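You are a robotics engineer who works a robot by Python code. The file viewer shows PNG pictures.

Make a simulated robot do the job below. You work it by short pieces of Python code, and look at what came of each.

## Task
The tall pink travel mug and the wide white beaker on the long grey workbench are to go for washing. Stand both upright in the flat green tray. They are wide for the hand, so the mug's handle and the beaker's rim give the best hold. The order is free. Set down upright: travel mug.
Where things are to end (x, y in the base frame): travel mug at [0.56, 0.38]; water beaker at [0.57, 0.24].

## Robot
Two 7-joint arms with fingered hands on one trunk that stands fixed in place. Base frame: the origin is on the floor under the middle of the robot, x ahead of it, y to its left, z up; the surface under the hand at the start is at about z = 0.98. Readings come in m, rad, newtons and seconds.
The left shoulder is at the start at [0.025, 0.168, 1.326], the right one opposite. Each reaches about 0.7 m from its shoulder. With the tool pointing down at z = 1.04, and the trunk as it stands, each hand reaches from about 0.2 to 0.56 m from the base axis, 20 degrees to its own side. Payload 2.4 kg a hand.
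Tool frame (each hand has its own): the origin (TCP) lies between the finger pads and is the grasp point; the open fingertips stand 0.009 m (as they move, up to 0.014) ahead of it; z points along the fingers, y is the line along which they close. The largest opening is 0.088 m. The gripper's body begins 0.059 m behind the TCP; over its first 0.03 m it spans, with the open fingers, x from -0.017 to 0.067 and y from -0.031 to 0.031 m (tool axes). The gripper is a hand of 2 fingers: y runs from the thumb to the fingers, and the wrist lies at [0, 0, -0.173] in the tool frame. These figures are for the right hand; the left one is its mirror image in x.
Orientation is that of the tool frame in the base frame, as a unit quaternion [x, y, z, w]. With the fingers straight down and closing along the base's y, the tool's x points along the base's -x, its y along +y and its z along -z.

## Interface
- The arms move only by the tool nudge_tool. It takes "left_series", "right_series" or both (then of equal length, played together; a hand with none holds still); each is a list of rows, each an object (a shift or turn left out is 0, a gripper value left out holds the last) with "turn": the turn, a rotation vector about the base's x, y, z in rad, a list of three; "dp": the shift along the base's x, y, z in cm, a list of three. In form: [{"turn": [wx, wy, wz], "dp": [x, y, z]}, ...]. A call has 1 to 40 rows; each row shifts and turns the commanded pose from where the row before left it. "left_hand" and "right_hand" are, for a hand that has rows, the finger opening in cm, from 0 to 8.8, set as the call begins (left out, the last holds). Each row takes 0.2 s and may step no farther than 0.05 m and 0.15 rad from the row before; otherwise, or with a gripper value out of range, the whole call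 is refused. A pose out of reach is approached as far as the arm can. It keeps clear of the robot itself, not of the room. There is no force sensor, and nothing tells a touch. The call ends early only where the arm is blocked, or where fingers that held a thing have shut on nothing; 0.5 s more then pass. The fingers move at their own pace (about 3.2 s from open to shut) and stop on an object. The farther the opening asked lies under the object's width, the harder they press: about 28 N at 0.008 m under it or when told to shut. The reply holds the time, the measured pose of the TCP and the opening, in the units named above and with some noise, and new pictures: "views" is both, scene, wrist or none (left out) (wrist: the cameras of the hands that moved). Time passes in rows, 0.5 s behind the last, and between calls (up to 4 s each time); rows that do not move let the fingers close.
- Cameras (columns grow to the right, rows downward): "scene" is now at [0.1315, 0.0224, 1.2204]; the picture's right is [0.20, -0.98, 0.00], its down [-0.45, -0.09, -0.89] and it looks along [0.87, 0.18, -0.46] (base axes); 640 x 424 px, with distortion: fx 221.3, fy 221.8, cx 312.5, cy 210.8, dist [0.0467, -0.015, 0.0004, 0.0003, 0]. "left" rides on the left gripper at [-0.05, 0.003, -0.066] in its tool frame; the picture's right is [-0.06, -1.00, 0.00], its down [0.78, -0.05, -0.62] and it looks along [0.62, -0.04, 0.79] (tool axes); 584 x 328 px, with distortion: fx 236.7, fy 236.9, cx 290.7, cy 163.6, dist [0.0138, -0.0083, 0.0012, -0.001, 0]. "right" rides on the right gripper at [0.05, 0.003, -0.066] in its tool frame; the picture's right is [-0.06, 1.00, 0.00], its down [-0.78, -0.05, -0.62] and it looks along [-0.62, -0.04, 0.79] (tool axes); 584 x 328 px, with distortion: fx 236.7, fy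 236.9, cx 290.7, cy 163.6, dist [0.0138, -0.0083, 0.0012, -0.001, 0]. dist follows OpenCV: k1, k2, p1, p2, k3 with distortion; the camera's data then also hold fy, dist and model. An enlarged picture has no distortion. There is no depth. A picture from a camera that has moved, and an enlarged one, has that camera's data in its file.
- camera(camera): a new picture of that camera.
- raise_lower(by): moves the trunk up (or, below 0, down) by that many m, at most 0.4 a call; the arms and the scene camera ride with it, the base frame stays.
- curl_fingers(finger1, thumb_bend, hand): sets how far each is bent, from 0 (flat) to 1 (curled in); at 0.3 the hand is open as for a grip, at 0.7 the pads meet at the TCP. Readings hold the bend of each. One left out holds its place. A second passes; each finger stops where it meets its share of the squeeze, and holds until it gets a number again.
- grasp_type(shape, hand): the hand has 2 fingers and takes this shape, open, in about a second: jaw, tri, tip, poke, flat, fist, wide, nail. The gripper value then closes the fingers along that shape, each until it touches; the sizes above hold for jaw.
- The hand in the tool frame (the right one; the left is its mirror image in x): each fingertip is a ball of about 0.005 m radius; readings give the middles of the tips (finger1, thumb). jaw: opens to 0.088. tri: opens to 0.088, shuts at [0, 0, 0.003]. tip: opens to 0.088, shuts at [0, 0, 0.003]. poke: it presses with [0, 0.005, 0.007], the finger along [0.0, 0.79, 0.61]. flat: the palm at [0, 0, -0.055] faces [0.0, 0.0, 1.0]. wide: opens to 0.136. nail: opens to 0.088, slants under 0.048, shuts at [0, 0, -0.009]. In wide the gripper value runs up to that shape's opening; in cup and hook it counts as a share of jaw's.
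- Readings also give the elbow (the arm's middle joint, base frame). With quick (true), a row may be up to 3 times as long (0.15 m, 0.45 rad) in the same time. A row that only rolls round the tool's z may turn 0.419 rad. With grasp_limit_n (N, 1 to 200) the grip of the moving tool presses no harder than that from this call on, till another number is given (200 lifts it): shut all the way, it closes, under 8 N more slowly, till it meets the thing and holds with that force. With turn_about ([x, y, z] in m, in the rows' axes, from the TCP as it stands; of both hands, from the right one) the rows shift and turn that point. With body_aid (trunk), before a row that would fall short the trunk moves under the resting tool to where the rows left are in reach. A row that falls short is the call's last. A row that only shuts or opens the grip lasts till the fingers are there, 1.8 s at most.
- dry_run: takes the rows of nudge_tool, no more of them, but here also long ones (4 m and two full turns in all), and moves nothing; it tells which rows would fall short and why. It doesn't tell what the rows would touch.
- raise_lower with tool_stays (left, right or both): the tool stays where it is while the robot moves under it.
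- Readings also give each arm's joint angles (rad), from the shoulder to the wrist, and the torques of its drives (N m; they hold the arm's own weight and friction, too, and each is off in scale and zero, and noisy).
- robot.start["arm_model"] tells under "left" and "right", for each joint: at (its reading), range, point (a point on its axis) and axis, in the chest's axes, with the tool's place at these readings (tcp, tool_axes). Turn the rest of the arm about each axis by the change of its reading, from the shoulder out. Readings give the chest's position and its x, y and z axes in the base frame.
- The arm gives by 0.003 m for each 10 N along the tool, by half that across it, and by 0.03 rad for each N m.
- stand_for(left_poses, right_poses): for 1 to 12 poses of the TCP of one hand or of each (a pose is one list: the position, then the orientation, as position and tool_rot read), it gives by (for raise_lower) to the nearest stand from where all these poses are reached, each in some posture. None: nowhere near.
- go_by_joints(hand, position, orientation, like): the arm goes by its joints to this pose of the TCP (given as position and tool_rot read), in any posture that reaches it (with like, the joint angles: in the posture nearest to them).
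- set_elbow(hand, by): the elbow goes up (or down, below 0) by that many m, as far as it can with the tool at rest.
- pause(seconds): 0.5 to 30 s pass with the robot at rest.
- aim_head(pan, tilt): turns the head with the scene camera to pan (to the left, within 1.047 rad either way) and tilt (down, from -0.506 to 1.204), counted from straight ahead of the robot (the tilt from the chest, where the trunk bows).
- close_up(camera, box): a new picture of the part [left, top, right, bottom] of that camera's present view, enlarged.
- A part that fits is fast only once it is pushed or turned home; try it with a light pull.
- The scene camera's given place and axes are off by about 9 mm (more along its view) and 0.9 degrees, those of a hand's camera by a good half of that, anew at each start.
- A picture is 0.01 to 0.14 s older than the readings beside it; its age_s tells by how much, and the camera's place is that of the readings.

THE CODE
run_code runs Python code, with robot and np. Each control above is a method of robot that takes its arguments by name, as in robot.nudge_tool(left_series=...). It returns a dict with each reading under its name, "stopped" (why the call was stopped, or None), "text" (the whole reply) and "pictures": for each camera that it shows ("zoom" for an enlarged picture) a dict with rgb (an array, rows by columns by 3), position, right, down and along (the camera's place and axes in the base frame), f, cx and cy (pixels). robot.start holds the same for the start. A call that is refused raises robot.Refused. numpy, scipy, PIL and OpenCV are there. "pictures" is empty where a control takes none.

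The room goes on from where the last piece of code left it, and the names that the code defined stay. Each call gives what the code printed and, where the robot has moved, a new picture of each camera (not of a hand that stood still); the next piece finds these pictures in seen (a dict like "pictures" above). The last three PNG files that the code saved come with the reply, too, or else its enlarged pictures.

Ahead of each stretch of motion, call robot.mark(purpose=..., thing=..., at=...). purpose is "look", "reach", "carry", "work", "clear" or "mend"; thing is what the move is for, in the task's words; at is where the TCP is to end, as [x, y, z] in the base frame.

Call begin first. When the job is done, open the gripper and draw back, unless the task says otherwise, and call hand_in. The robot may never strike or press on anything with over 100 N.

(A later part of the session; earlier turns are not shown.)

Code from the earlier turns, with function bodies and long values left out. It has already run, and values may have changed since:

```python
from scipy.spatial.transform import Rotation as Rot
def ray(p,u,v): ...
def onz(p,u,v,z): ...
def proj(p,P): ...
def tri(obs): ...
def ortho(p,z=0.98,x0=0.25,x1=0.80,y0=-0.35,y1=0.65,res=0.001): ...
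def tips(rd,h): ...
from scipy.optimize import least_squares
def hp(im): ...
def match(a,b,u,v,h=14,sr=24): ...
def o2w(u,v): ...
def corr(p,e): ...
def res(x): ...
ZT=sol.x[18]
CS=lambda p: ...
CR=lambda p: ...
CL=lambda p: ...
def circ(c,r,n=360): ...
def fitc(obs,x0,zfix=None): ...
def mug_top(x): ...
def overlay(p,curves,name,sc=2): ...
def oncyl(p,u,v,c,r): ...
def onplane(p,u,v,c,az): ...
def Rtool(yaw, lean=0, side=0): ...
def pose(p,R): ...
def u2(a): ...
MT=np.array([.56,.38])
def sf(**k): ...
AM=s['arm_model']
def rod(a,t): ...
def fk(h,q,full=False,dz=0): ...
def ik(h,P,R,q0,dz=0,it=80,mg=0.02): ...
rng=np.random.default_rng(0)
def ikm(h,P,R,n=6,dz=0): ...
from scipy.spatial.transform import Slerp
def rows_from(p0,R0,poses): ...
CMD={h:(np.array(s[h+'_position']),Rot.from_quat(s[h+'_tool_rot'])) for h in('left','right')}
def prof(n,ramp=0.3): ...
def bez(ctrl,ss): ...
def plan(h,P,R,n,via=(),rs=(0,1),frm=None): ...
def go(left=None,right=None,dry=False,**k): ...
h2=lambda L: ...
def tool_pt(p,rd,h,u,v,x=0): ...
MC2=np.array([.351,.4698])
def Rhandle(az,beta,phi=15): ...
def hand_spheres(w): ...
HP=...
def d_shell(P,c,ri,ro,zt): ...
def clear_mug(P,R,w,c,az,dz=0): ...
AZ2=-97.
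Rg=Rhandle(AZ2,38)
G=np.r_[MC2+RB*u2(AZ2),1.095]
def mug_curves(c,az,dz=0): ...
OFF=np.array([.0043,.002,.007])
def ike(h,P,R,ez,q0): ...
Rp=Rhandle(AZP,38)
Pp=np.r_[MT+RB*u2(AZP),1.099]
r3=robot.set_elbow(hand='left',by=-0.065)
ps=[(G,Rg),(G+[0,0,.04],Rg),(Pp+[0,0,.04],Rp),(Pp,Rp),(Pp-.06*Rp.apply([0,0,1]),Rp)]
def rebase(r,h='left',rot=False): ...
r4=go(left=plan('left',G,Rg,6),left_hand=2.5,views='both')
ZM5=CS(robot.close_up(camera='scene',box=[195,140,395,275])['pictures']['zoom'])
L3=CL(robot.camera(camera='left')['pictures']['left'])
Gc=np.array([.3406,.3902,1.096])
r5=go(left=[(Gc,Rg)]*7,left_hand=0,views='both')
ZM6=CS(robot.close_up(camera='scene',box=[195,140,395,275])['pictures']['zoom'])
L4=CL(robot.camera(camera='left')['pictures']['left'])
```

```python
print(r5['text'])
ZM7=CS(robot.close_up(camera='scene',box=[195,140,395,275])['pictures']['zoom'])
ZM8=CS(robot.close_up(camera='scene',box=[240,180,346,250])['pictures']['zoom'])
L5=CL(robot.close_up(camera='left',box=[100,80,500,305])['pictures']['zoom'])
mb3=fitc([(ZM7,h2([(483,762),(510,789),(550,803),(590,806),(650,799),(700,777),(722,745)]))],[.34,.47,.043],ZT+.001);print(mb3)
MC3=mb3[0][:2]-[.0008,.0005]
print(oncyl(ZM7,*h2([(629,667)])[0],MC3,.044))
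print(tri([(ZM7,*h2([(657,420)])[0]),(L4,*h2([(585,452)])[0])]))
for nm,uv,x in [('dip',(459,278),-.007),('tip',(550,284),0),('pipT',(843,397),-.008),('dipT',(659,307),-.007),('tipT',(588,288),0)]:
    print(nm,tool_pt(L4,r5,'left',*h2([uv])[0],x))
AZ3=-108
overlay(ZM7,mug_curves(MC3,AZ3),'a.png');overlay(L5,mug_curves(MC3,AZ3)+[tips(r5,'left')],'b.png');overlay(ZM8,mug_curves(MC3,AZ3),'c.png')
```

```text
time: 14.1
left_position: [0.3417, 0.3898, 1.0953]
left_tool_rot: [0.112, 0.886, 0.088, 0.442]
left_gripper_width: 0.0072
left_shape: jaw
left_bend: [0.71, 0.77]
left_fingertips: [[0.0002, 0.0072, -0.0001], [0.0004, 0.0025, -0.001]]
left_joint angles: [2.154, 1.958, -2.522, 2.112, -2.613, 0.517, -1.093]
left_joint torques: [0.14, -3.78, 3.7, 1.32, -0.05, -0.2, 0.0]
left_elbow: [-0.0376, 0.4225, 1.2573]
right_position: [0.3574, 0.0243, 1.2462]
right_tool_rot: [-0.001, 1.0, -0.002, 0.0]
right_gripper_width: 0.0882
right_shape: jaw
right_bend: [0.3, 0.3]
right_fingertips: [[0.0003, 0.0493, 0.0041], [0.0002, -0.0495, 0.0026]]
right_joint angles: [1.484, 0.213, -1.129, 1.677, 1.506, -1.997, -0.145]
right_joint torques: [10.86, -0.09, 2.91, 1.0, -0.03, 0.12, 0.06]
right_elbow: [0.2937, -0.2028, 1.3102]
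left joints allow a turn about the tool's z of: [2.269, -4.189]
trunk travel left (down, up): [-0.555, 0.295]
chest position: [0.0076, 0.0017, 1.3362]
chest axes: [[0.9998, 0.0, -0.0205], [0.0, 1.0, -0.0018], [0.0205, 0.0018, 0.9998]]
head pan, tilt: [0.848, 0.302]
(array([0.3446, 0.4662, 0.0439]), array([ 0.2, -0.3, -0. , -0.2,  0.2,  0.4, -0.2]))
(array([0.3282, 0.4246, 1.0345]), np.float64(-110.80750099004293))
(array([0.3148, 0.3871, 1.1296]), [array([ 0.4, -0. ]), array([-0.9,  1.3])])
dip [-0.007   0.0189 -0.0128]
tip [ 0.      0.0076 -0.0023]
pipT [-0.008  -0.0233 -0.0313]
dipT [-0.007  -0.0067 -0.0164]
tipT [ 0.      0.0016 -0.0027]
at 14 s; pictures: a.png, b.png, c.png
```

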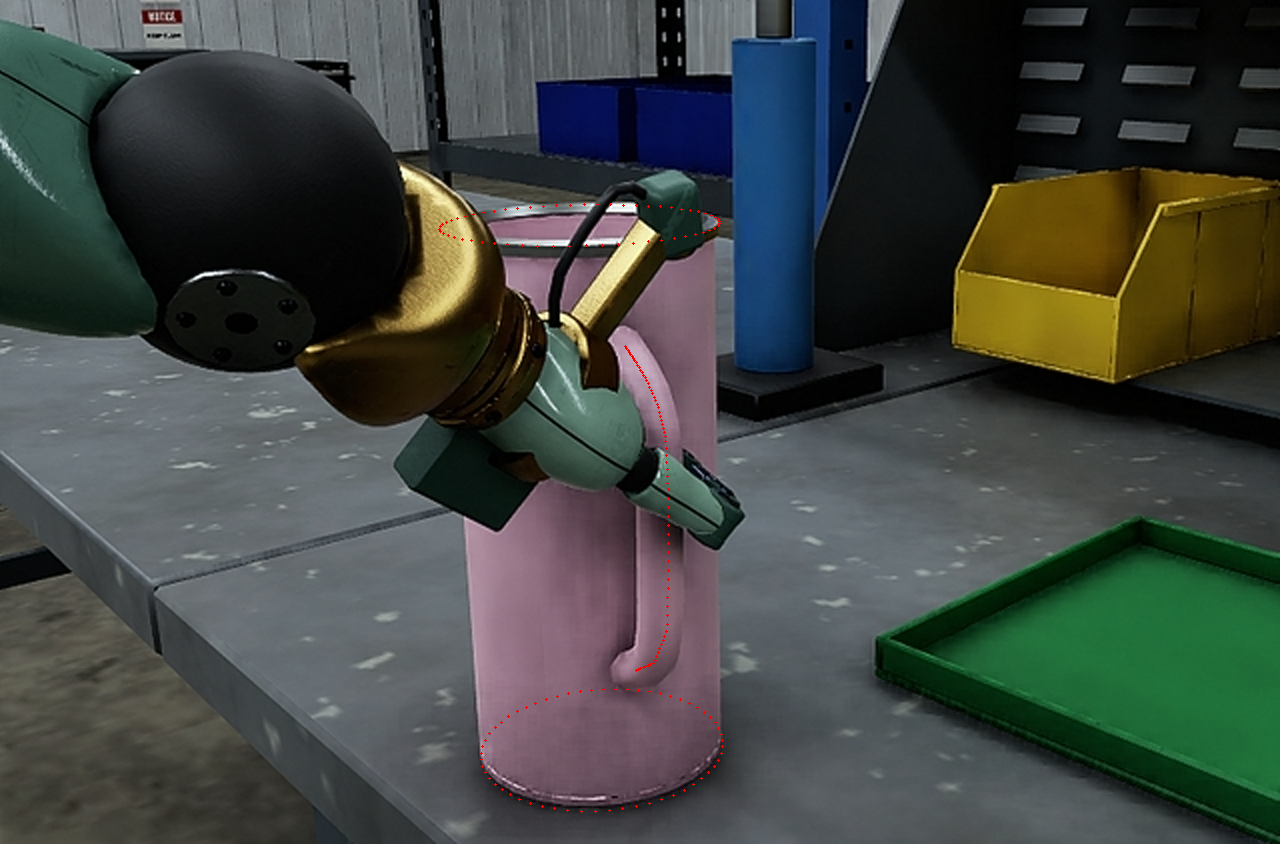

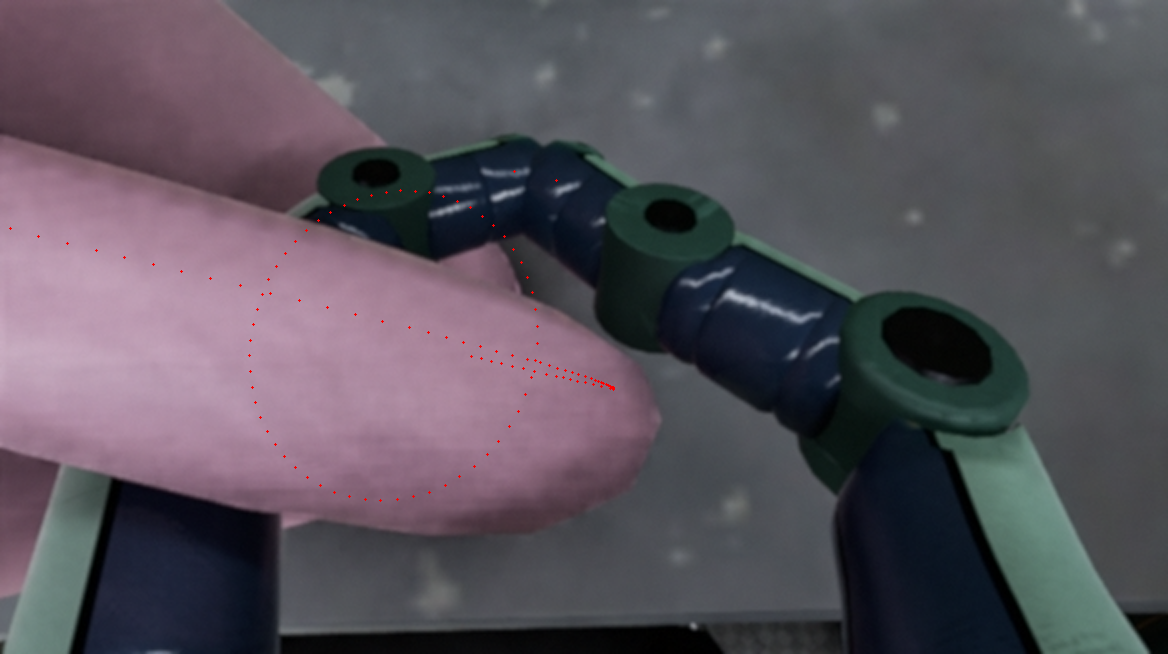

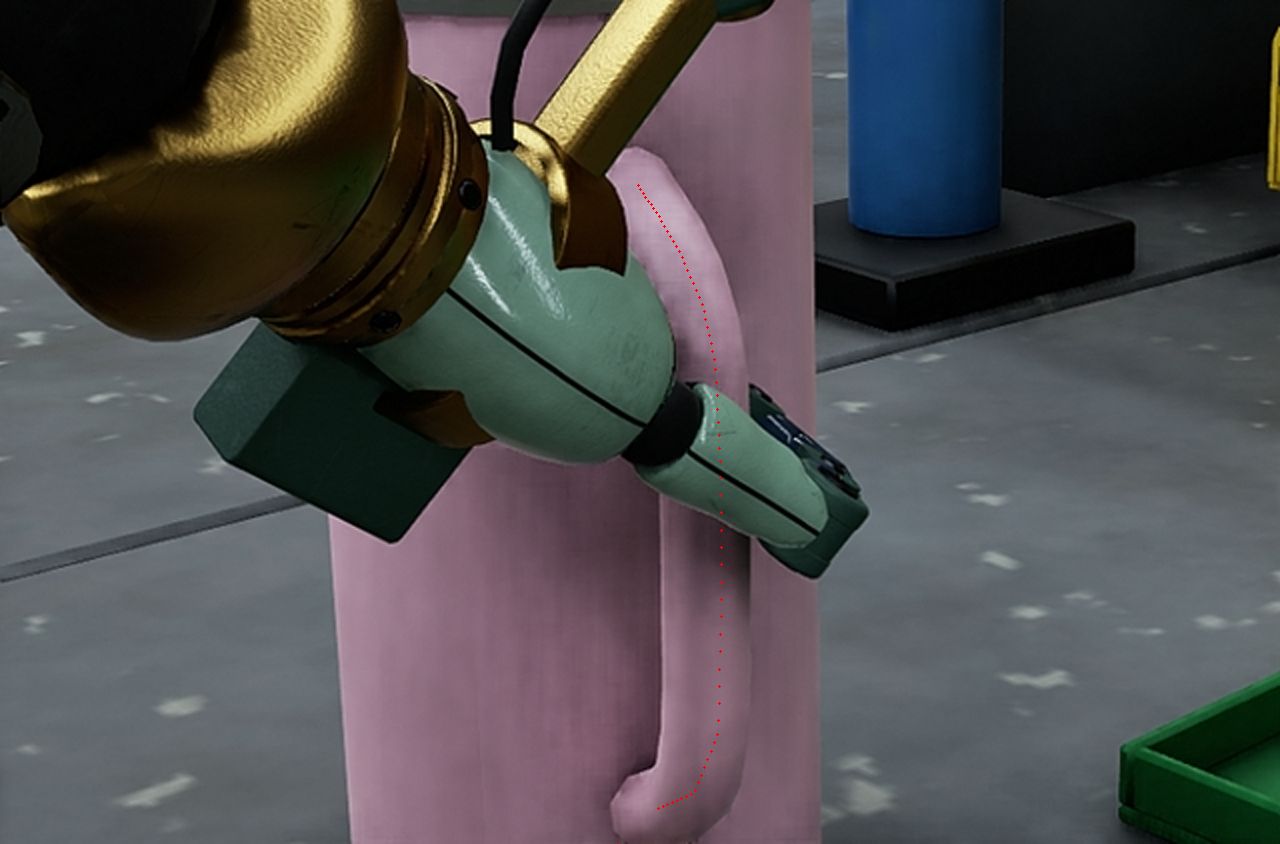

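```python
import time
from scipy.optimize import minimize
AZ3=-110.
JF=np.array([(0,.02,-.064),(0,.0295,-.0325),(0,.0189,-.0125),(0,.0072,0)]);JT=np.array([(0,-.02,-.064),(0,-.0233,-.0313),(0,-.0067,-.016),(0,.0025,-.001)])
HA=np.vstack([JF[:-1],JT[:-1],[(0,-.014,-.072)]]);HB=np.vstack([JF[1:],JT[1:],[(0,.014,-.072)]]);HR=np.array([.0072,.0063,.0055]*2+[.017])
def segseg(p1,q1,p2,q2):
    d1=q1-p1;d2=q2-p2;r=p1-p2;dot=lambda a,b:(a*b).sum(-1)
    a=dot(d1,d1);e=dot(d2,d2);f=dot(d2,r);c=dot(d1,r);b=dot(d1,d2)
    s_=np.clip((b*f-c*e)/(a*e-b*b+1e-18),0,1);t=np.clip((b*s_+f)/e,0,1);s_=np.clip((b*t-c)/a,0,1)
    return p1+d1*s_[...,None],p2+d2*t[...,None]
def gaps(P,R,c,az):
    A=P+R.apply(HA);B=P+R.apply(HB);H=np.c_[c+HP[:,:1]*u2(az),HP[:,1]]
    a,b=segseg(A[:,None],B[:,None],H[None,:-1],H[None,1:])
    g=np.linalg.norm(a-b,axis=-1).min(1)-HR-.007
    a,b=segseg(A,B,np.r_[c,.99][None],np.r_[c,1.174][None])
    return g,np.linalg.norm(a-b,axis=-1)-HR-.044
print('now',[1e3*x for x in gaps(np.array(r5['left_position']),Rot.from_quat(r5['left_tool_rot']),MC3,AZ3)])
def hookpose(R,c,az):
    P0=np.r_[c+.081*u2(az),1.09]-R.apply([0,.003,-.032])
    r=minimize(lambda x:-x[2]*.05-x[3],np.r_[P0*1e3,-1],constraints=[{'type':'ineq','fun':lambda x:1e3*np.concatenate(gaps(x[:3]/1e3,R,c,az))-x[3]}],bounds=[(v-25,v+25) for v in P0*1e3]+[(-5,.3)],method='SLSQP')
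    return r.x[:3]/1e3,r.x[3]
def sim(Ps,Rs,mus,c,az,T=1.8,m=.3,dt=4e-4,k=6000,zc=1.068):
    n=len(Ps);com=np.r_[c+.003*u2(az),zc];H=np.c_[c+HP[:,:1]*u2(az),HP[:,1]]-com
    S0_=np.vstack([H[:-1],np.r_[c,.99]-com]);S1_=np.vstack([H[1:],np.r_[c,1.174]-com]);SR=np.r_[[.007]*9,.044]
    base=circ([*c,ZT],.043,9)[:-1]-com
    A0=np.array([P+R.apply(HA) for P,R in zip(Ps,Rs)]);B0=np.array([P+R.apply(HB) for P,R in zip(Ps,Rs)])
    x=np.tile(com,(n,1));Q=np.tile(np.eye(3),(n,1,1));v=np.zeros((n,3));w=np.zeros((n,3));I=m*np.array([.004,.004,.002])
    st=np.zeros((n,7,10,3));mus=np.array(mus)[:,None,None]
    for i in range(int(T/dt)):
        t=i*dt;u=min(t/1.,1);dz=.05*(3*u*u-2*u**3);vz=.05*(6*u-6*u*u)
        off=np.array([0,0,dz]);a,b=segseg((A0+off)[:,:,None],(B0+off)[:,:,None],(x[:,None]+S0_@Q.transpose(0,2,1))[:,None],(x[:,None]+S1_@Q.transpose(0,2,1))[:,None])
        d=b-a;L=np.linalg.norm(d,axis=-1);pen=HR[:,None]+SR-L;on=pen>0
        st[~on]=0;ii,jj,kk=np.nonzero(on)
        N=d[on]/L[on][:,None];rc=b[on]-N*SR[kk][:,None]-x[ii];vr=v[ii]+np.cross(w[ii],rc)-[0,0,vz];vn=(vr*N).sum(1);vt=vr-N*vn[:,None]
        fn=np.maximum(k*pen[on]-15*vn,0);sp=st[on]+vt*dt;sp-=N*(sp*N).sum(1)[:,None];ft=-k*sp-10*vt;mg=np.linalg.norm(ft,axis=1);sc=np.minimum(1,mus[ii,0,0]*fn/(mg+1e-12))
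        ft*=sc[:,None];st[on]=sp*sc[:,None]*(1-dt/.3);f=ft+N*fn[:,None]
        F=np.zeros((n,3));M=np.zeros((n,3));np.add.at(F,ii,f);np.add.at(M,ii,np.cross(rc,f))
        rb=base@Q.transpose(0,2,1);vb=v[:,None]+np.cross(w[:,None],rb);pb=ZT-(x[:,None,2]+rb[...,2]);fb=np.where(pb>0,np.maximum(3000*pb-8*vb[...,2],0),0)
        fv=np.concatenate([-.6*fb[...,None]*vb[...,:2]/(np.linalg.norm(vb[...,:2],axis=-1,keepdims=True)+.01),fb[...,None]],-1)
        F+=fv.sum(1);M+=np.cross(rb,fv).sum(1)-.002*w;F[:,2]-=9.81*m
        v+=F/m*dt;w+=np.einsum('nij,nj->ni',Q,np.einsum('nji,nj->ni',Q,M)/I)*dt;x+=v*dt;Q=Rot.from_rotvec(w*dt).as_matrix()@Q
    return x-com,Q,on
sc=[];
for beta in (0,18,36):
  for phi in (52,57,62):
    R=Rhandle(AZ3,beta,phi);P,g=hookpose(R,MC3,AZ3)
    for mu in(.3,.6,1.): sc.append((beta,phi,mu,P,R,g))
t0=time.time();dx,Q,on=sim([a[3] for a in sc],[a[4] for a in sc],[a[2] for a in sc],MC3,AZ3);print(time.time()-t0)
for a,d,q,o in zip(sc,dx,Q,on):
    ax=q[:,2];print(a[:3],a[3],round(a[5],1),'d',(d*1e3).round(),'tilt rad/f',np.degrees([ax[:2]@u2(AZ3),ax[:2]@u2(AZ3+90)]).round(1),'yaw',np.degrees(Rot.from_matrix(q).as_rotvec()[2]).round(1),np.argwhere(o).tolist())
```

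```text
now [array([ 1.5593,  4.0438, 12.5549,  9.6873,  0.4506,  1.4521, 10.6317]), array([ 4.0546,  4.9546,  9.8283, 53.2683, 34.4412, 24.134 , 27.4201])]
2.676706314086914
(0, 52, 0.3) [0.3576 0.3749 1.0988] 0.3 d [-0. -1. 47.] tilt rad/f [-2.  -0.4] yaw -0.1 [[0, 2], [0, 3], [3, 5], [3, 6]]
(0, 52, 0.6) [0.3576 0.3749 1.0988] 0.3 d [-0. -1. 47.] tilt rad/f [-1.9 -0.4] yaw -0.2 [[0, 2], [0, 3], [3, 5], [3, 6]]
(0, 52, 1.0) [0.3576 0.3749 1.0988] 0.3 d [-0. -1. 47.] tilt rad/f [-1.9 -0.4] yaw -0.2 [[0, 2], [0, 3], [3, 5], [3, 6]]
(0, 57, 0.3) [0.3481 0.3781 1.0943] 0.3 d [-0. -1. 48.] tilt rad/f [-1.4 -0. ] yaw -0.2 [[0, 2], [0, 3], [3, 6], [4, 6]]
(0, 57, 0.6) [0.3481 0.3781 1.0943] 0.3 d [-1. -1. 48.] tilt rad/f [-1.5  0.1] yaw 0.3 [[0, 2], [0, 3], [3, 6], [4, 6]]
(0, 57, 1.0) [0.3481 0.3781 1.0943] 0.3 d [-1. -1. 47.] tilt rad/f [-1.5  0.1] yaw 0.4 [[0, 2], [0, 3], [3, 6], [4, 6]]
(0, 62, 0.3) [0.3484 0.379  1.077 ] 0.3 d [-1.  1. 40.] tilt rad/f [-0.8  0.9] yaw 1.1 [[0, 4], [3, 6], [4, 6]]
(0, 62, 0.6) [0.3484 0.379  1.077 ] 0.3 d [-2.  1. 42.] tilt rad/f [-1.   0.6] yaw 2.0 [[0, 4], [0, 5], [3, 6], [3, 7], [4, 6]]
(0, 62, 1.0) [0.3484 0.379  1.077 ] 0.3 d [-1.  1. 43.] tilt rad/f [-1.1  0.4] yaw 1.3 [[0, 4], [0, 5], [3, 6], [3, 7], [4, 6]]
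(18, 52, 0.3) [0.3527 0.3868 1.0909] 0.3 d [ 0. -2. 46.] tilt rad/f [-3.9  2.9] yaw -2.0 [[0, 2], [0, 3], [3, 6]]
(18, 52, 0.6) [0.3527 0.3868 1.0909] 0.3 d [-5. -0. 47.] tilt rad/f [-2.5  1.8] yaw 2.5 [[0, 2], [0, 3], [3, 5], [3, 6]]
(18, 52, 1.0) [0.3527 0.3868 1.0909] 0.3 d [-6.  0. 47.] tilt rad/f [-2.4  1.9] yaw 3.2 [[0, 2], [0, 3], [3, 5], [3, 6]]
(18, 57, 0.3) [0.3526 0.3872 1.0812] 0.3 d [-17. -59. -23.] tilt rad/f [55.4 -4.2] yaw 139.6 [[3, 4], [4, 4], [4, 5]]
(18, 57, 0.6) [0.3526 0.3872 1.0812] 0.3 d [-5.  1. 42.] tilt rad/f [-2.2  2.3] yaw 3.2 [[0, 3], [0, 4], [3, 6], [4, 6]]
(18, 57, 1.0) [0.3526 0.3872 1.0812] 0.3 d [-5.  1. 42.] tilt rad/f [-2.6  2.3] yaw 3.3 [[0, 4], [3, 6], [4, 6]]
(18, 62, 0.3) [0.3521 0.388  1.0772] -0.9 d [ -8. -64. -26.] tilt rad/f [ 50.6 -24.1] yaw 126.1 [[3, 3], [3, 4], [4, 5]]
(18, 62, 0.6) [0.3521 0.388  1.0772] -0.9 d [-4.  2. 47.] tilt rad/f [-0.1  4.4] yaw 2.5 [[0, 4], [0, 5], [3, 6], [4, 6]]
(18, 62, 1.0) [0.3521 0.388  1.0772] -0.9 d [-6.  2. 48.] tilt rad/f [0.1 3.8] yaw 4.2 [[0, 4], [0, 5], [3, 6], [4, 6]]
(36, 52, 0.3) [0.3543 0.3975 1.0694] 0.0 d [ 17. -67. -20.] tilt rad/f [54.8 -8.6] yaw -134.3 [[3, 2], [3, 3], [4, 5]]
(36, 52, 0.6) [0.3543 0.3975 1.0694] 0.0 d [-12. -60. -25.] tilt rad/f [55. 10.] yaw -131.1 [[3, 4], [4, 5]]
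(36, 52, 1.0) [0.3543 0.3975 1.0694] 0.0 d [-13.   2.  43.] tilt rad/f [-4.3  3.3] yaw 8.8 [[0, 4], [0, 5], [3, 6]]
(36, 57, 0.3) [0.3536 0.3985 1.0706] -1.4 d [ 11. -56. -22.] tilt rad/f [55.3 -7. ] yaw -137.5 [[3, 2], [4, 4], [4, 5]]
(36, 57, 0.6) [0.3536 0.3985 1.0706] -1.4 d [-14. -53. -26.] tilt rad/f [54.  15.3] yaw -125.8 [[3, 4], [4, 4], [4, 5]]
(36, 57, 1.0) [0.3536 0.3985 1.0706] -1.4 d [-6.  3. 44.] tilt rad/f [-1.8  6.8] yaw 3.5 [[0, 4], [0, 5], [3, 6], [4, 6]]
(36, 62, 0.3) [0.3564 0.4044 1.0562] 0.3 d [21. -5.  9.] tilt rad/f [-5.2 21.9] yaw -21.2 [[0, 4], [1, 4], [3, 6], [4, 6]]
(36, 62, 0.6) [0.3564 0.4044 1.0562] 0.3 d [-15. -52. -36.] tilt rad/f [44.3 36.2] yaw -101.2 [[3, 5], [4, 5]]
(36, 62, 1.0) [0.3564 0.4044 1.0562] 0.3 d [-28.   5.  42.] tilt rad/f [-6.7  2.1] yaw 22.8 [[0, 5], [3, 7]]
at 14 s; pictures: none, as the robot has not moved
```

```python
def Rhook(az,beta,phi,gam): return Rhandle(az,beta,phi)*Rot.from_euler('x',gam,degrees=True)
print(Rhook(AZ3,0,52,20).apply([0,0,1]))
sc=[]
for gam in (0,12,24):
 for beta in (-8,0,8,16):
  for phi in (44,49,54):
    R=Rhook(AZ3,beta,phi,gam);P,g=hookpose(R,MC3,AZ3)
    for mu in(.12,.3,.7): sc.append((gam,beta,phi,mu,P,R,g))
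dx,Q,on=sim([a[4] for a in sc],[a[5] for a in sc],[a[3] for a in sc],MC3,AZ3,T=4)
for i in range(0,len(sc),3):
    a=sc[i];o=[]
    for q in Q[i:i+3]:
        ax=q[:,2];o.append(np.degrees([ax[:2]@u2(AZ3),ax[:2]@u2(AZ3+90),Rot.from_matrix(q).as_rotvec()[2]]).round().astype(int).tolist())
    print(a[:3],a[4].round(3),round(a[6],1),'wrist',(a[4]-.173*a[5].apply([0,0,1])).round(3),o)
CHZ=CS(robot.close_up(camera='scene',box=[0,120,360,424])['pictures']['zoom'])
```

```text
[ 0.811  -0.5193 -0.2695]
(0, -8, 44) [0.359 0.371 1.108] 0.3 wrist [0.204 0.445 1.091] [[-14, -27, 34], [-13, -26, 32], [-5, -3, 2]]
(0, -8, 49) [0.347 0.377 1.103] 0.3 wrist [0.192 0.452 1.087] [[-10, -29, 36], [-10, -4, 8], [-3, -1, 0]]
(0, -8, 54) [0.346 0.376 1.099] 0.3 wrist [0.192 0.452 1.085] [[-6, -30, 36], [-4, -1, -1], [-3, -1, 0]]
(0, 0, 44) [0.362 0.375 1.104] 0.3 wrist [0.199 0.434 1.104] [[-11, -2, 5], [-7, -2, 4], [-5, -1, 1]]
(0, 0, 49) [0.361 0.374 1.101] 0.3 wrist [0.199 0.433 1.101] [[-7, -24, 40], [-3, -1, 0], [-3, -1, 0]]
(0, 0, 54) [0.354 0.376 1.097] 0.3 wrist [0.191 0.435 1.097] [[-3, -25, 40], [-3, -1, 0], [-3, -1, 0]]
(0, 8, 44) [0.354 0.382 1.1  ] 0.3 wrist [0.187 0.425 1.117] [[50, 13, -141], [-12, 1, -1], [-3, 0, 0]]
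(0, 8, 49) [0.351 0.383 1.097] 0.3 wrist [0.184 0.424 1.113] [[52, 5, -145], [-8, 1, 0], [-3, 0, 0]]
(0, 8, 54) [0.353 0.381 1.094] 0.3 wrist [0.185 0.421 1.108] [[54, 4, -143], [-3, 1, 1], [-3, 1, 1]]
(0, 16, 44) [0.353 0.387 1.096] 0.3 wrist [0.185 0.412 1.13 ] [[51, -8, 149], [50, 13, -140], [-3, 1, 0]]
(0, 16, 49) [0.353 0.386 1.093] 0.3 wrist [0.184 0.409 1.125] [[50, -16, 140], [-8, 4, -6], [-4, 2, -1]]
(0, 16, 54) [0.352 0.386 1.09 ] 0.3 wrist [0.183 0.406 1.118] [[49, -22, 133], [-3, 3, -1], [-3, 2, 1]]
(12, -8, 44) [0.347 0.372 1.102] 0.3 wrist [0.204 0.469 1.11 ] [[-15, -18, 25], [-13, -7, 15], [-3, -2, -1]]
(12, -8, 49) [0.346 0.371 1.098] 0.3 wrist [0.203 0.468 1.11 ] [[-11, -18, 25], [-7, -3, 4], [-3, -2, 1]]
(12, -8, 54) [0.346 0.37  1.094] 0.3 wrist [0.203 0.465 1.109] [[-7, -18, 25], [-3, -2, 0], [-3, -2, -1]]
(12, 0, 44) [0.349 0.375 1.099] 0.3 wrist [0.199 0.457 1.124] [[-14, 0, -1], [-12, -1, 2], [-3, 0, 0]]
(12, 0, 49) [0.349 0.374 1.095] 0.3 wrist [0.198 0.454 1.122] [[-9, 0, 0], [-7, 0, 0], [-3, 0, 0]]
(12, 0, 54) [0.349 0.374 1.091] 0.3 wrist [0.197 0.452 1.121] [[-4, 0, 0], [-2, 0, 0], [-2, 0, 0]]
(12, 8, 44) [0.351 0.378 1.095] 0.3 wrist [0.197 0.444 1.137] [[49, -13, 144], [-12, 3, -5], [-3, 1, 0]]
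(12, 8, 49) [0.351 0.378 1.091] 0.3 wrist [0.195 0.44  1.134] [[52, -8, 146], [-7, 2, -3], [-3, 1, 0]]
(12, 8, 54) [0.351 0.378 1.088] 0.3 wrist [0.194 0.437 1.131] [[48, -23, 133], [-2, 1, 1], [-2, 1, 1]]
(12, 16, 44) [0.353 0.381 1.09 ] 0.3 wrist [0.197 0.431 1.149] [[51, -2, -153], [48, -16, 142], [-3, 2, 0]]
(12, 16, 49) [0.353 0.381 1.087] 0.3 wrist [0.196 0.426 1.145] [[51, -13, 142], [52, -6, 148], [-4, 3, -1]]
(12, 16, 54) [0.353 0.381 1.084] 0.3 wrist [0.194 0.422 1.141] [[51, -18, 137], [-3, 3, -1], [-3, 2, 3]]
(24, -8, 44) [0.345 0.367 1.097] 0.3 wrist [0.22  0.483 1.13 ] [[-15, -8, 15], [-12, -3, 4], [-3, -1, 0]]
(24, -8, 49) [0.344 0.367 1.092] 0.3 wrist [0.219 0.479 1.131] [[-10, -7, 16], [-7, -2, 1], [-3, -1, 0]]
(24, -8, 54) [0.344 0.367 1.088] 0.3 wrist [0.217 0.476 1.132] [[-6, -8, 16], [-2, -1, -1], [-2, -1, -1]]
(24, 0, 44) [0.347 0.37  1.093] 0.3 wrist [0.216 0.471 1.142] [[-14, 1, -2], [-12, 1, -3], [-3, 0, 0]]
(24, 0, 49) [0.347 0.37  1.089] 0.3 wrist [0.214 0.467 1.142] [[-9, 0, -1], [-7, 1, -2], [-3, 0, 0]]
(24, 0, 54) [0.347 0.37  1.085] 0.3 wrist [0.213 0.463 1.142] [[-4, 0, -1], [-3, 0, 0], [-2, 0, 0]]
(24, 8, 44) [0.348 0.373 1.089] 0.3 wrist [0.213 0.46  1.154] [[50, -10, 147], [46, -21, 137], [-4, 2, 0]]
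(24, 8, 49) [0.349 0.373 1.085] 0.3 wrist [0.212 0.454 1.153] [[51, -11, 144], [-8, 3, -5], [-3, 2, 0]]
(24, 8, 54) [0.35  0.373 1.082] 0.3 wrist [0.211 0.449 1.152] [[48, -23, 132], [-3, 1, 0], [-3, 1, 1]]
(24, 16, 44) [0.335 0.374 1.086] 0.3 wrist [0.199 0.445 1.166] [[50, -12, 146], [51, -9, 148], [-6, 5, -2]]
(24, 16, 49) [0.342 0.375 1.082] 0.3 wrist [0.204 0.44  1.163] [[51, -14, 141], [52, -9, 146], [-4, 5, 3]]
(24, 16, 54) [0.349 0.377 1.078] 0.3 wrist [0.208 0.435 1.16 ] [[51, -18, 136], [53, -11, 141], [-4, 4, 0]]
at 14 s; pictures: 101_zoom.png
```

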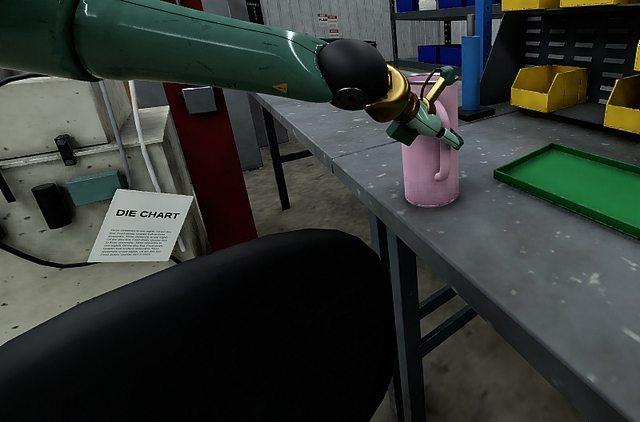

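```python
def moved(P,R,c0,az0,c1,az1,dz=0):
    Z=Rot.from_euler('z',az1-az0,degrees=True);return np.r_[c1,dz]+Z.apply(P-np.r_[c0,0]),Z*R
rebase(r5)
lim=np.array(AM['left']['range'])
def null_scan(P,R,dz=0,q0=None,n=40):
    out=[]
    for k in range(n):
        q=rng.uniform(lim[:,0],lim[:,1]);q[5]=abs(q[5]);q[4]=-abs(q[4]);q[1]=rng.uniform(.3,2.2);q[2]=rng.uniform(-2.5,.5)
        q,e=ik('left',P-OFF,R,q,dz,it=60)
        if e<5e-4 and q[5]>0 and q[4]<0: out.append((q,fk('left',q,True,dz)[2][3]))
    out.sort(key=lambda a:a[0][0]);return out[::max(1,len(out)//4)]
for gam,beta,phi in((12,8,54),(12,14,54),(0,14,54),(24,10,54)):
    R=Rhook(AZ3,beta,phi,gam);P,g=hookpose(R,MC3,AZ3)
    P2,R2=moved(P,R,MC3,AZ3,MT,-120,.004)
    print((gam,beta,phi),robot.dry_run(left_series=rows_from(*CMD['left'],[(P,R),(P+[0,0,.045],R),(P2+[0,0,.045],R2),(P2,R2)]))['text'])
    for dz in(0,-.1):
        for nm,a,b in(('pick',P,R),('place',P2,R2)):
            for q,el in null_scan(a,b,dz): print('   ',dz,nm,q.round(2),el.round(3))
```

```text
(12, 8, 54) left hand would fall short: row 1 (row 1: joint 3, 5 at its end (1 is at the shoulder); short by 0.01 m and 0.506 rad; another posture of the arm reaches the last pose; with body_aid the robot looks for a place from which the rows are in reach)
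left fingertips at the last pose, as now bent (base frame): [[0.555, 0.293, 1.098], [0.551, 0.292, 1.095]]
    0 pick [-0.71  1.03  0.38  1.76 -0.41  0.38  2.03] [-0.044  0.405  1.211]
    0 pick [-0.57  0.84  0.45  1.76 -0.93  0.51  2.42] [-0.051  0.378  1.171]
    0 pick [-0.07  0.26  0.85  1.76 -1.71  1.26  2.66] [0.02  0.258 1.07 ]
    0 place [ 0.58  0.73 -0.4   1.07 -1.11  0.62  2.47] [0.157 0.34  1.163]
    0 place [ 0.61  0.78 -0.52  1.07 -0.97  0.57  2.41] [0.157 0.348 1.172]
    0 place [ 0.64  0.81 -0.6   1.07 -0.86  0.54  2.37] [0.158 0.352 1.178]
    0 place [ 0.68  0.84 -0.7   1.07 -0.74  0.51  2.31] [0.159 0.357 1.186]
    0 place [ 0.9   0.94 -1.18  1.07 -0.1   0.43  1.93] [0.169 0.372 1.22 ]
    -0.1 pick [-1.13  1.13  0.92  1.99 -0.58  0.31  2.46] [-0.057  0.422  1.172]
    -0.1 pick [ 0.36  0.17  1.1   1.99 -2.02  1.8   2.89] [0.125 0.237 0.984]
    -0.1 pick [ 1.83  1.96 -2.12  1.99 -0.23  0.27  2.16] [-0.052  0.427  1.193]
    -0.1 pick [ 1.95  1.99 -2.18  1.99 -0.47  0.29  2.37] [-0.055  0.424  1.18 ]
    -0.1 place [ 0.61  0.5   0.15  1.33 -1.85  1.05  2.93] [0.177 0.302 1.046]
    -0.1 place [ 0.61  0.48  0.19  1.33 -1.88  1.08  2.92] [0.18  0.296 1.044]
    -0.1 place [ 0.62  0.79 -0.25  1.33 -1.5   0.74  2.97] [0.157 0.355 1.081]
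    -0.1 place [ 0.77  0.98 -0.66  1.33 -1.14  0.52  2.87] [0.152 0.384 1.122]
    -0.1 place [ 0.82  1.01 -0.75  1.33 -1.05  0.48  2.83] [0.152 0.388 1.13 ]
    -0.1 place [ 1.07  1.1  -1.16  1.33 -0.62  0.36  2.56] [0.155 0.397 1.163]
    -0.1 place [ 1.16  1.11 -1.31  1.33 -0.44  0.33  2.44] [0.157 0.399 1.173]
(12, 14, 54) left hand would fall short: row 1 (row 1: joint 3, 5 at its end (1 is at the shoulder); short by 0.01 m and 0.436 rad; another posture of the arm reaches the last pose; with body_aid the robot looks for a place from which the rows are in reach)
left fingertips at the last pose, as now bent (base frame): [[0.557, 0.296, 1.095], [0.553, 0.295, 1.092]]
    0 pick [-0.5   0.71  0.52  1.83 -1.39  0.58  2.79] [-0.052  0.354  1.143]
    0 pick [-0.4   0.58  0.59  1.83 -1.53  0.74  2.82] [-0.043  0.329  1.117]
    0 place [ 0.6   0.81 -0.56  1.16 -1.18  0.45  2.67] [0.153 0.353 1.175]
    0 place [ 0.63  0.83 -0.61  1.16 -1.11  0.43  2.64] [0.154 0.356 1.179]
    0 place [ 0.64  0.84 -0.64  1.16 -1.07  0.42  2.63] [0.154 0.358 1.182]
    0 place [ 0.76  0.92 -0.92  1.16 -0.7   0.32  2.42] [0.159 0.369 1.204]
    0 place [ 0.78  0.93 -0.97  1.16 -0.63  0.31  2.37] [0.16  0.371 1.207]
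    0 place [ 0.88 -0.07  1.16  1.16 -2.68  1.4   2.25] [0.238 0.174 1.159]
    -0.1 pick [-1.13  1.12  0.94  2.04 -1.08  0.25  2.98] [-0.058  0.421  1.172]
    -0.1 pick [-1.13  1.12  0.94  2.04 -1.08  0.25  2.98] [-0.058  0.421  1.172]
    -0.1 pick [ 0.28  0.2   1.03  2.04 -2.06  1.69  2.98] [0.105 0.243 0.978]
    -0.1 pick [ 1.92  2.   -2.15  2.04 -0.96  0.21  2.89] [-0.057  0.424  1.182]
    -0.1 place [ 0.64  0.35  0.32  1.39 -2.14  1.17  2.98] [0.191 0.269 1.037]
    -0.1 place [ 0.81  0.05  0.73  1.39 -2.5   1.45  2.72] [0.23  0.2   1.052]
    -0.1 place [ 1.1   1.11 -1.21  1.39 -1.    0.28  2.98] [0.154 0.399 1.169]
    -0.1 place [ 1.36  1.13 -1.58  1.39 -0.5   0.2   2.61] [0.16  0.401 1.195]
(0, 14, 54) left hand would fall short: row 1, 2, 3, 4 (row 1: joint 3, 5 at its end (1 is at the shoulder); short by 0.011 m and 0.646 rad; another posture of the arm reaches the last pose; with body_aid the robot looks for a place from which the rows are in reach)
left fingertips at the last pose, as now bent (base frame): [[0.556, 0.301, 1.101], [0.553, 0.299, 1.098]]
    0 pick [ 0.73 -0.14  1.67  1.84 -2.41  1.88  2.18] [0.2   0.158 1.12 ]
    0 place [ 0.44  0.64 -0.22  1.21 -1.28  0.39  2.54] [0.139 0.324 1.135]
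    0 place [ 0.47  0.71 -0.36  1.21 -1.08  0.32  2.45] [0.139 0.337 1.147]
    0 place [ 0.58  0.85 -0.68  1.21 -0.35  0.2   1.93] [0.144 0.359 1.175]
    0 place [ 0.59  0.86 -0.71  1.21 -0.28  0.2   1.88] [0.144 0.36  1.177]
    0 place [ 0.62  0.88 -0.79  1.21 -0.03  0.19  1.68] [0.146 0.364 1.184]
    -0.1 pick [-1.03  1.04  0.81  2.09 -0.87  0.04  2.68] [-0.07   0.412  1.15 ]
    -0.1 pick [ 0.45 -0.01  1.21  2.09 -2.16  1.71  2.79] [0.147 0.192 0.985]
    -0.1 pick [ 2.13  2.11 -2.34  2.09 -1.02  0.04  2.82] [-0.07   0.411  1.148]
    -0.1 pick [ 2.15  2.12 -2.35  2.09 -1.16  0.06  2.96] [-0.071  0.409  1.144]
    -0.1 pick [ 2.15  2.12 -2.35  2.09 -1.19  0.07  2.98] [-0.071  0.409  1.143]
    -0.1 place [ 0.53  0.35  0.29  1.47 -2.08  0.91  2.98] [0.17  0.267 1.02 ]
    -0.1 place [ 0.57  0.89 -0.41  1.47 -1.71  0.34 -2.98] [0.138 0.372 1.088]
    -0.1 place [ 0.83  1.08 -0.91  1.47 -1.46  0.08 -2.97] [0.141 0.397 1.139]
    -0.1 place [ 0.94  1.12 -1.07  1.47 -1.04  0.03  2.96] [0.144 0.4   1.151]
(24, 10, 54) left hand would fall short: row 3, 4 (row 3: joint 1 at its end (1 is at the shoulder); short by 0.022 m and 0.017 rad; another posture of the arm reaches the last pose; with body_aid the robot looks for a place from which the rows are in reach)
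left fingertips at the last pose, as now bent (base frame): [[0.553, 0.289, 1.09], [0.549, 0.289, 1.088]]
    0 pick [-0.51  0.87  0.48  1.76 -1.25  0.72  2.75] [-0.038  0.383  1.172]
    0 place [ 0.63  0.51  0.02  1.01 -1.75  1.05  2.68] [0.181 0.301 1.149]
    0 place [ 0.64  0.62 -0.19  1.01 -1.55  0.94  2.69] [0.175 0.321 1.16 ]
    0 place [ 0.84  0.87 -0.89  1.01 -0.9   0.64  2.54] [0.175 0.361 1.209]
    0 place [ 0.87  0.88 -0.97  1.01 -0.83  0.62  2.51] [0.177 0.363 1.214]
    0 place [ 1.05  0.93 -1.33  1.01 -0.45  0.55  2.32] [0.184 0.369 1.238]
    -0.1 pick [-1.13  1.18  1.    1.95 -0.93  0.53  2.87] [-0.044  0.427  1.179]
    -0.1 pick [-0.9   1.11  0.88  1.94 -1.11  0.63  2.98] [-0.046  0.42   1.151]
    -0.1 pick [ 1.56  1.89 -1.85  1.95 -0.55  0.4   2.57] [-0.036  0.433  1.22 ]
    -0.1 pick [ 1.88  1.93 -2.06  1.95 -0.83  0.48  2.79] [-0.042  0.429  1.193]
    -0.1 place [ 0.73  0.45  0.22  1.24 -2.02  1.34  2.94] [0.203 0.29  1.062]
    -0.1 place [ 0.81  0.26  0.5   1.24 -2.3   1.52  2.82] [0.225 0.25  1.062]
    -0.1 place [ 1.1   1.04 -1.08  1.24 -0.99  0.64  2.89] [0.168 0.39  1.164]
    -0.1 place [ 1.27  1.08 -1.37  1.24 -0.76  0.56  2.77] [0.17  0.393 1.184]
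    -0.1 place [ 1.64  1.06 -1.95  1.24 -0.22  0.47  2.44] [0.179 0.391 1.224]
at 14 s; pictures: scene
```

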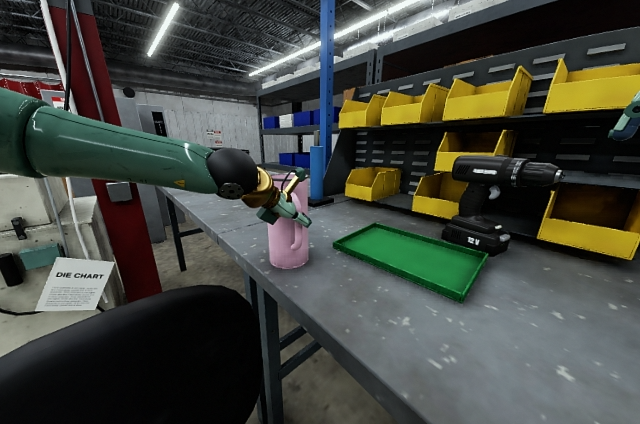

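```python
q5=np.array(r5['left_joint angles'])
def ikq(P,R,i,val,q0,dz=0):
    def f(q):
        p,T=fk('left',q,False,dz);return np.r_[p+OFF-P,.2*Rot.from_matrix(R.as_matrix()@T.T).as_rotvec(),.1*(q[i]-val)]
    r=least_squares(f,q0);return r.x,np.linalg.norm(r.fun)
for gam,beta,phi in((12,8,54),(0,14,54),(12,16,54),(24,10,54)):
    R=Rhook(AZ3,beta,phi,gam);P,g=hookpose(R,MC3,AZ3);P2,R2=moved(P,R,MC3,AZ3,MT,-120,.004)
    for dz in(0,-.06,-.12):
      for nm,a,b in(('pick',P,R),('place',P2,R2)):
        q=np.array([1.5,1.6,-2.2,1.9,-2.3,-.3,-1.5])
        for v in(-2.5,-2.1,-1.7):
            q,e=ikq(a,b,2,v,q,dz);print((gam,beta,phi),dz,nm,q.round(2),round(e,4),fk('left',q,True,dz)[2][3].round(3))
```

```text
(12, 8, 54) 0 pick [ 1.72  1.68 -2.5   1.76 -2.14 -0.54 -2.24] 0.0 [0.013 0.438 1.303]
(12, 8, 54) 0 pick [ 1.27  1.65 -2.1   1.76 -2.05 -0.6  -2.29] 0.0 [0.023 0.439 1.312]
(12, 8, 54) 0 pick [ 0.84  1.64 -1.7   1.76 -2.   -0.63 -2.32] 0.0 [0.029 0.44  1.317]
(12, 8, 54) 0 place [ 1.56  0.82 -2.5   1.07 -1.84 -0.71 -1.94] 0.0 [0.22  0.355 1.299]
(12, 8, 54) 0 place [ 1.39  0.92 -2.1   1.07 -2.2  -0.56 -1.82] 0.0 [0.2   0.369 1.276]
(12, 8, 54) 0 place [ 1.18  0.96 -1.7   1.07 -2.6  -0.47 -1.61] 0.0 [0.185 0.374 1.252]
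(12, 8, 54) -0.06 pick [ 2.39  2.17 -2.5   1.91 -4.09 -0.44 -0.51] 0.0 [-0.058  0.4    1.151]
(12, 8, 54) -0.06 pick [ 1.56  1.84 -2.1   1.91 -2.49 -0.35 -1.86] 0.0 [-0.026  0.435  1.254]
(12, 8, 54) -0.06 pick [ 1.04  1.8  -1.7   1.92 -2.17 -0.45 -2.12] 0.0 [-0.007  0.438  1.281]
(12, 8, 54) -0.06 place [ 1.77  0.93 -2.5   1.25 -1.96 -0.57 -1.87] 0.0 [0.201 0.374 1.277]
(12, 8, 54) -0.06 place [ 1.57  1.03 -2.1   1.25 -2.35 -0.43 -1.68] 0.0 [0.183 0.388 1.249]
(12, 8, 54) -0.06 place [ 1.32  1.07 -1.7   1.25 -2.82 -0.35 -1.37] 0.0 [0.171 0.392 1.222]
(12, 8, 54) -0.12 pick [ 2.7   2.34 -2.37  2.   -4.58 -0.81 -0.04] 0.0141 [-0.036  0.375  1.042]
(12, 8, 54) -0.12 pick [ 3.46  2.9  -2.1   2.02 -5.1  -1.74 -0.15] 0.0 [0.114 0.256 0.965]
(12, 8, 54) -0.12 pick [ 4.09  3.12 -1.7   2.02 -5.74 -2.29 -0.65] 0.0 [0.242 0.202 1.047]
(12, 8, 54) -0.12 place [ 1.97  1.   -2.5   1.36 -2.17 -0.44 -1.67] 0.0 [0.181 0.386 1.245]
(12, 8, 54) -0.12 place [ 1.74  1.1  -2.1   1.36 -2.67 -0.33 -1.34] 0.0 [0.168 0.398 1.214]
(12, 8, 54) -0.12 place [ 1.47  1.14 -1.7   1.36 -3.22 -0.3  -0.92] 0.0 [0.16  0.402 1.187]
(0, 14, 54) 0 pick [ 1.61  1.64 -2.5   1.84 -1.59 -0.74 -2.73] 0.0 [0.023 0.439 1.304]
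(0, 14, 54) 0 pick [ 1.18  1.62 -2.1   1.84 -1.57 -0.77 -2.73] 0.0 [0.029 0.439 1.309]
(0, 14, 54) 0 pick [ 0.77  1.61 -1.7   1.84 -1.56 -0.79 -2.73] 0.0 [0.033 0.439 1.312]
(0, 14, 54) 0 place [ 1.56  0.83 -2.5   1.21 -1.35 -0.75 -2.39] 0.0 [0.217 0.357 1.298]
(0, 14, 54) 0 place [ 1.36  0.94 -2.1   1.21 -1.56 -0.57 -2.42] 0.0 [0.195 0.373 1.273]
(0, 14, 54) 0 place [ 1.13  0.99 -1.7   1.21 -1.8  -0.42 -2.39] 0.0 [0.177 0.379 1.248]
(0, 14, 54) -0.06 pick [ 2.1   2.03 -2.5   2.01 -2.01 -0.17 -2.5 ] 0.0 [-0.058  0.417  1.195]
(0, 14, 54) -0.06 pick [ 1.45  1.82 -2.1   2.01 -1.6  -0.48 -2.74] 0.0 [-0.022  0.436  1.259]
(0, 14, 54) -0.06 pick [ 0.95  1.78 -1.7   2.01 -1.53 -0.61 -2.74] 0.0 [-0.002  0.438  1.281]
(0, 14, 54) -0.06 place [ 1.77  0.95 -2.5   1.39 -1.35 -0.6  -2.46] 0.0 [0.197 0.378 1.275]
(0, 14, 54) -0.06 place [ 1.54  1.05 -2.1   1.39 -1.5  -0.42 -2.51] 0.0 [0.177 0.391 1.245]
(0, 14, 54) -0.06 place [ 1.28  1.1  -1.7   1.39 -1.67 -0.28 -2.51] 0.0 [0.163 0.396 1.218]
(0, 14, 54) -0.12 pick [ 2.59  2.38 -2.4   2.12 -1.71  0.5  -2.95] 0.0116 [-0.058  0.367  1.041]
(0, 14, 54) -0.12 pick [ 1.81  2.01 -2.1   2.13 -1.61 -0.09 -2.74] 0.0 [-0.064  0.423  1.172]
(0, 14, 54) -0.12 pick [ 1.21  1.93 -1.7   2.13 -1.5  -0.35 -2.72] 0.0 [-0.042  0.431  1.229]
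(0, 14, 54) -0.12 place [ 1.97  1.03 -2.5   1.51 -1.34 -0.43 -2.49] 0.0 [0.176 0.391 1.243]
(0, 14, 54) -0.12 place [ 1.72  1.13 -2.1   1.51 -1.42 -0.27 -2.59] 0.0 [0.161 0.403 1.21 ]
(0, 14, 54) -0.12 place [ 1.43  1.17 -1.7   1.51 -1.47 -0.14 -2.67] 0.0 [0.152 0.406 1.182]
(12, 16, 54) 0 pick [ 1.78  1.73 -2.5   1.85 -1.88 -0.36 -2.48] 0.0 [0.002 0.438 1.3  ]
(12, 16, 54) 0 pick [ 1.31  1.67 -2.1   1.85 -1.77 -0.45 -2.53] 0.0 [0.016 0.439 1.314]
(12, 16, 54) 0 pick [ 0.87  1.66 -1.7   1.85 -1.72 -0.49 -2.55] 0.0 [0.024 0.44  1.322]
(12, 16, 54) 0 place [ 1.62  0.84 -2.5   1.18 -1.67 -0.53 -2.09] 0.0 [0.217 0.359 1.309]
(12, 16, 54) 0 place [ 1.43  0.95 -2.1   1.18 -2.01 -0.37 -1.98] 0.0 [0.197 0.374 1.284]
(12, 16, 54) 0 place [ 1.2   0.99 -1.7   1.18 -2.5  -0.26 -1.68] 0.0 [0.181 0.379 1.258]
(12, 16, 54) -0.06 pick [ 2.48  2.26 -2.49  1.99 -7.8   0.5   3.16] 0.0007 [-0.059  0.386  1.128]
(12, 16, 54) -0.06 pick [ 1.6   1.87 -2.1   1.99 -5.37  0.15  1.04] 0.0 [-0.032  0.434  1.252]
(12, 16, 54) -0.06 pick [ 1.08  1.82 -1.7   1.99 -4.96  0.29  0.72] 0.0 [-0.012  0.437  1.283]
(12, 16, 54) -0.06 place [ 1.82  0.94 -2.5   1.34 -1.77 -0.39 -2.03] 0.0 [0.197 0.377 1.285]
(12, 16, 54) -0.06 place [ 1.6   1.05 -2.1   1.34 -2.2  -0.23 -1.8 ] 0.0 [0.18  0.39  1.254]
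(12, 16, 54) -0.06 place [ 1.35  1.09 -1.7   1.34 -3.01 -0.15 -1.15] 0.0 [0.168 0.395 1.227]
(12, 16, 54) -0.12 pick [ 2.75  2.38 -2.37  2.08 -1.72  0.87 -2.92] 0.0139 [-0.031  0.369  1.032]
(12, 16, 54) -0.12 pick [ 3.51  2.95 -2.1   2.09 -2.15  1.78 -3.26] 0.0 [0.127 0.243 0.966]
(12, 16, 54) -0.12 pick [ 4.13  3.17 -1.7   2.09 -2.79  2.24 -3.86] 0.0 [0.25  0.188 1.057]
(12, 16, 54) -0.12 place [ 2.01  1.   -2.5   1.43 -2.04 -0.25 -1.77] 0.0 [0.178 0.387 1.252]
(12, 16, 54) -0.12 place [ 1.77  1.11 -2.1   1.43 -2.93 -0.14 -1.05] 0.0 [0.166 0.399 1.219]
(12, 16, 54) -0.12 place [ 1.5   1.15 -1.7   1.43 -3.92 -0.18 -0.2 ] 0.0 [0.159 0.403 1.191]
(24, 10, 54) 0 pick [ 1.87  1.74 -2.5   1.76 -2.9  -0.37 -1.5 ] 0.0 [0.003 0.437 1.297]
(24, 10, 54) 0 pick [ 1.39  1.68 -2.1   1.76 -2.61 -0.4  -1.73] 0.0 [0.016 0.439 1.314]
(24, 10, 54) 0 pick [ 0.95  1.66 -1.7   1.76 -2.49 -0.43 -1.83] 0.0 [0.024 0.44  1.322]
(24, 10, 54) 0 place [ 1.6   0.8  -2.5   1.01 -2.26 -0.64 -1.54] 0.0 [0.224 0.351 1.306]
(24, 10, 54) 0 place [ 1.44  0.9  -2.1   1.01 -2.71 -0.54 -1.31] 0.0 [0.207 0.365 1.284]
(24, 10, 54) 0 place [ 1.24  0.94 -1.7   1.01 -3.18 -0.52 -1.05] 0.0 [0.193 0.37  1.261]
(24, 10, 54) -0.06 pick [ 2.58  2.22 -2.49  1.88 -4.46 -0.79 -0.17] 0.0014 [-0.041  0.394  1.129]
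(24, 10, 54) -0.06 pick [ 3.45  2.94 -2.1   1.89 -5.23 -1.87 -0.31] 0.0 [0.113 0.246 1.022]
(24, 10, 54) -0.06 pick [ 3.98  3.12 -1.7   1.89 -5.89 -2.27 -0.82] 0.0 [0.224 0.201 1.085]
(24, 10, 54) -0.06 place [ 1.81  0.89 -2.5   1.17 -2.48 -0.54 -1.35] 0.0 [0.207 0.369 1.284]
(24, 10, 54) -0.06 place [ 1.61  1.   -2.1   1.17 -2.98 -0.47 -1.04] 0.0 [0.191 0.382 1.256]
(24, 10, 54) -0.06 place [ 1.38  1.04 -1.7   1.17 -3.45 -0.48 -0.74] 0.0 [0.181 0.387 1.23 ]
(24, 10, 54) -0.12 pick [ 2.85  2.31 -2.38  1.95 -4.66 -1.13  0.06] 0.0129 [-0.009  0.381  1.04 ]
(24, 10, 54) -0.12 pick [ 2.07  1.98 -2.1   1.97 -4.17 -0.6  -0.15] 0.0 [-0.046  0.425  1.154]
(24, 10, 54) -0.12 pick [ 1.45  1.9  -1.7   1.97 -3.71 -0.42 -0.5 ] 0.0 [-0.038  0.432  1.211]
(24, 10, 54) -0.12 place [ 1.99  0.95 -2.5   1.26 -2.76 -0.5  -1.06] 0.0 [0.19  0.378 1.253]
(24, 10, 54) -0.12 place [ 1.78  1.05 -2.1   1.26 -3.28 -0.48 -0.71] 0.0 [0.178 0.391 1.222]
(24, 10, 54) -0.12 place [ 1.53  1.09 -1.7   1.26 -3.69 -0.52 -0.45] 0.0 [0.172 0.396 1.195]
at 14 s; pictures: none, as the robot has not moved
```

```python
def freepose(R,Pdes,c,az,cap=2.0):
    x0=np.r_[Pdes*1e3,0]
    r=minimize(lambda x:.004*((x[:3]-Pdes*1e3)**2).sum()-x[3],x0,constraints=[{'type':'ineq','fun':lambda x:1e3*np.concatenate(gaps(x[:3]/1e3,R,c,az))-x[3]}],bounds=[(v-12,v+12) for v in Pdes*1e3]+[(-8,cap)],method='SLSQP')
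    return r.x[:3]/1e3,r.x[3]
Pn=np.array(r5['left_position']);Rn=CMD['left'][1]
LC=np.array([0,.003,-.032])
def rollpath(R,P,n,bulge):
    ss=np.clip(prof(n),0,1);sl=Slerp([0,1],Rot.concatenate([Rn,R]));out=[];gs=[]
    for t in ss:
        Q=Rot.from_rotvec(np.radians(bulge)*4*t*(1-t))*sl(float(t))
        cdes=(Pn+Rn.apply(LC))*(1-t)+(P+R.apply(LC))*t
        p,g=freepose(Q,cdes-Q.apply(LC),MC3,AZ3,cap=.3+6*t*(1-t));out.append((p,Q));gs.append(round(g,1))
    return out,gs
for gam,beta,phi in((12,8,54),(8,12,54)):
  R=Rhook(AZ3,beta,phi,gam);P,g=hookpose(R,MC3,AZ3);P2,R2=moved(P,R,MC3,AZ3,MT,-120,.004)
  for bulge in([0,0,0],[0,6,-4],[0,12,-6],[0,-8,0],[0,-14,0]):
    ps,gs=rollpath(R,P,14,np.array(bulge,float))
    print((gam,beta,phi),bulge,min(gs),robot.dry_run(left_series=rows_from(*CMD['left'],ps+[(P+[0,0,.045],R),(P2+[0,0,.045],R2),(P2,R2)]))['text'].split('\n')[0])
```

```text
(12, 8, 54) [0, 0, 0] 0.3 left hand would fall short: row 7, 8, 9, 10, 11, 12 (row 7: joint 3, 5 at its end (1 is at the shoulder); short by 0.003 m and 0.087 rad; another posture of the arm reaches the last pose; with body_aid the robot looks for a place from which the rows are in reach)
(12, 8, 54) [0, 6, -4] 0.3 every row is in reach
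(12, 8, 54) [0, 12, -6] 0.3 every row is in reach
(12, 8, 54) [0, -8, 0] 0.3 left hand would fall short: row 4, 5, 6, 7, 8, 9, 10, 11, 12, 13, 14 (row 4: joint 3, 5 at its end (1 is at the shoulder); short by 0.002 m and 0.052 rad; another posture of the arm reaches the last pose; with body_aid the robot looks for a place from which the rows are in reach)
(12, 8, 54) [0, -14, 0] 0.3 left hand would fall short: row 4, 5, 6, 7, 8, 9, 10, 11, 12, 13, 14 (row 4: joint 3, 5 at its end (1 is at the shoulder); short by 0.004 m and 0.14 rad; another posture of the arm reaches the last pose; with body_aid the robot looks for a place from which the rows are in reach)
(8, 12, 54) [0, 0, 0] 0.3 left hand would fall short: row 6, 7, 8, 9, 10, 11, 12, 13, 14 (row 6: joint 3, 5 at its end (1 is at the shoulder); short by 0.003 m and 0.07 rad; another posture of the arm reaches the last pose; with body_aid the robot looks for a place from which the rows are in reach)
(8, 12, 54) [0, 6, -4] 0.3 left hand would fall short: row 10 (row 10: joint 3, 5 at its end (1 is at the shoulder); short by 0.002 m and 0.087 rad; another posture of the arm reaches the last pose; with body_aid the robot looks for a place from which the rows are in reach)
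(8, 12, 54) [0, 12, -6] 0.3 every row is in reach
(8, 12, 54) [0, -8, 0] 0.3 left hand would fall short: row 4, 5, 6, 7, 8, 9, 10, 11, 12, 13, 14 (row 4: joint 3, 5 at its end (1 is at the shoulder); short by 0.002 m and 0.07 rad; another posture of the arm reaches the last pose; with body_aid the robot looks for a place from which the rows are in reach)
(8, 12, 54) [0, -14, 0] 0.3 left hand would fall short: row 4, 5, 6, 7, 8, 9, 10, 11, 12, 13, 14 (row 4: joint 3, 5 at its end (1 is at the shoulder); short by 0.004 m and 0.14 rad; another posture of the arm reaches the last pose; with body_aid the robot looks for a place from which the rows are in reach)
at 14 s; pictures: scene
```

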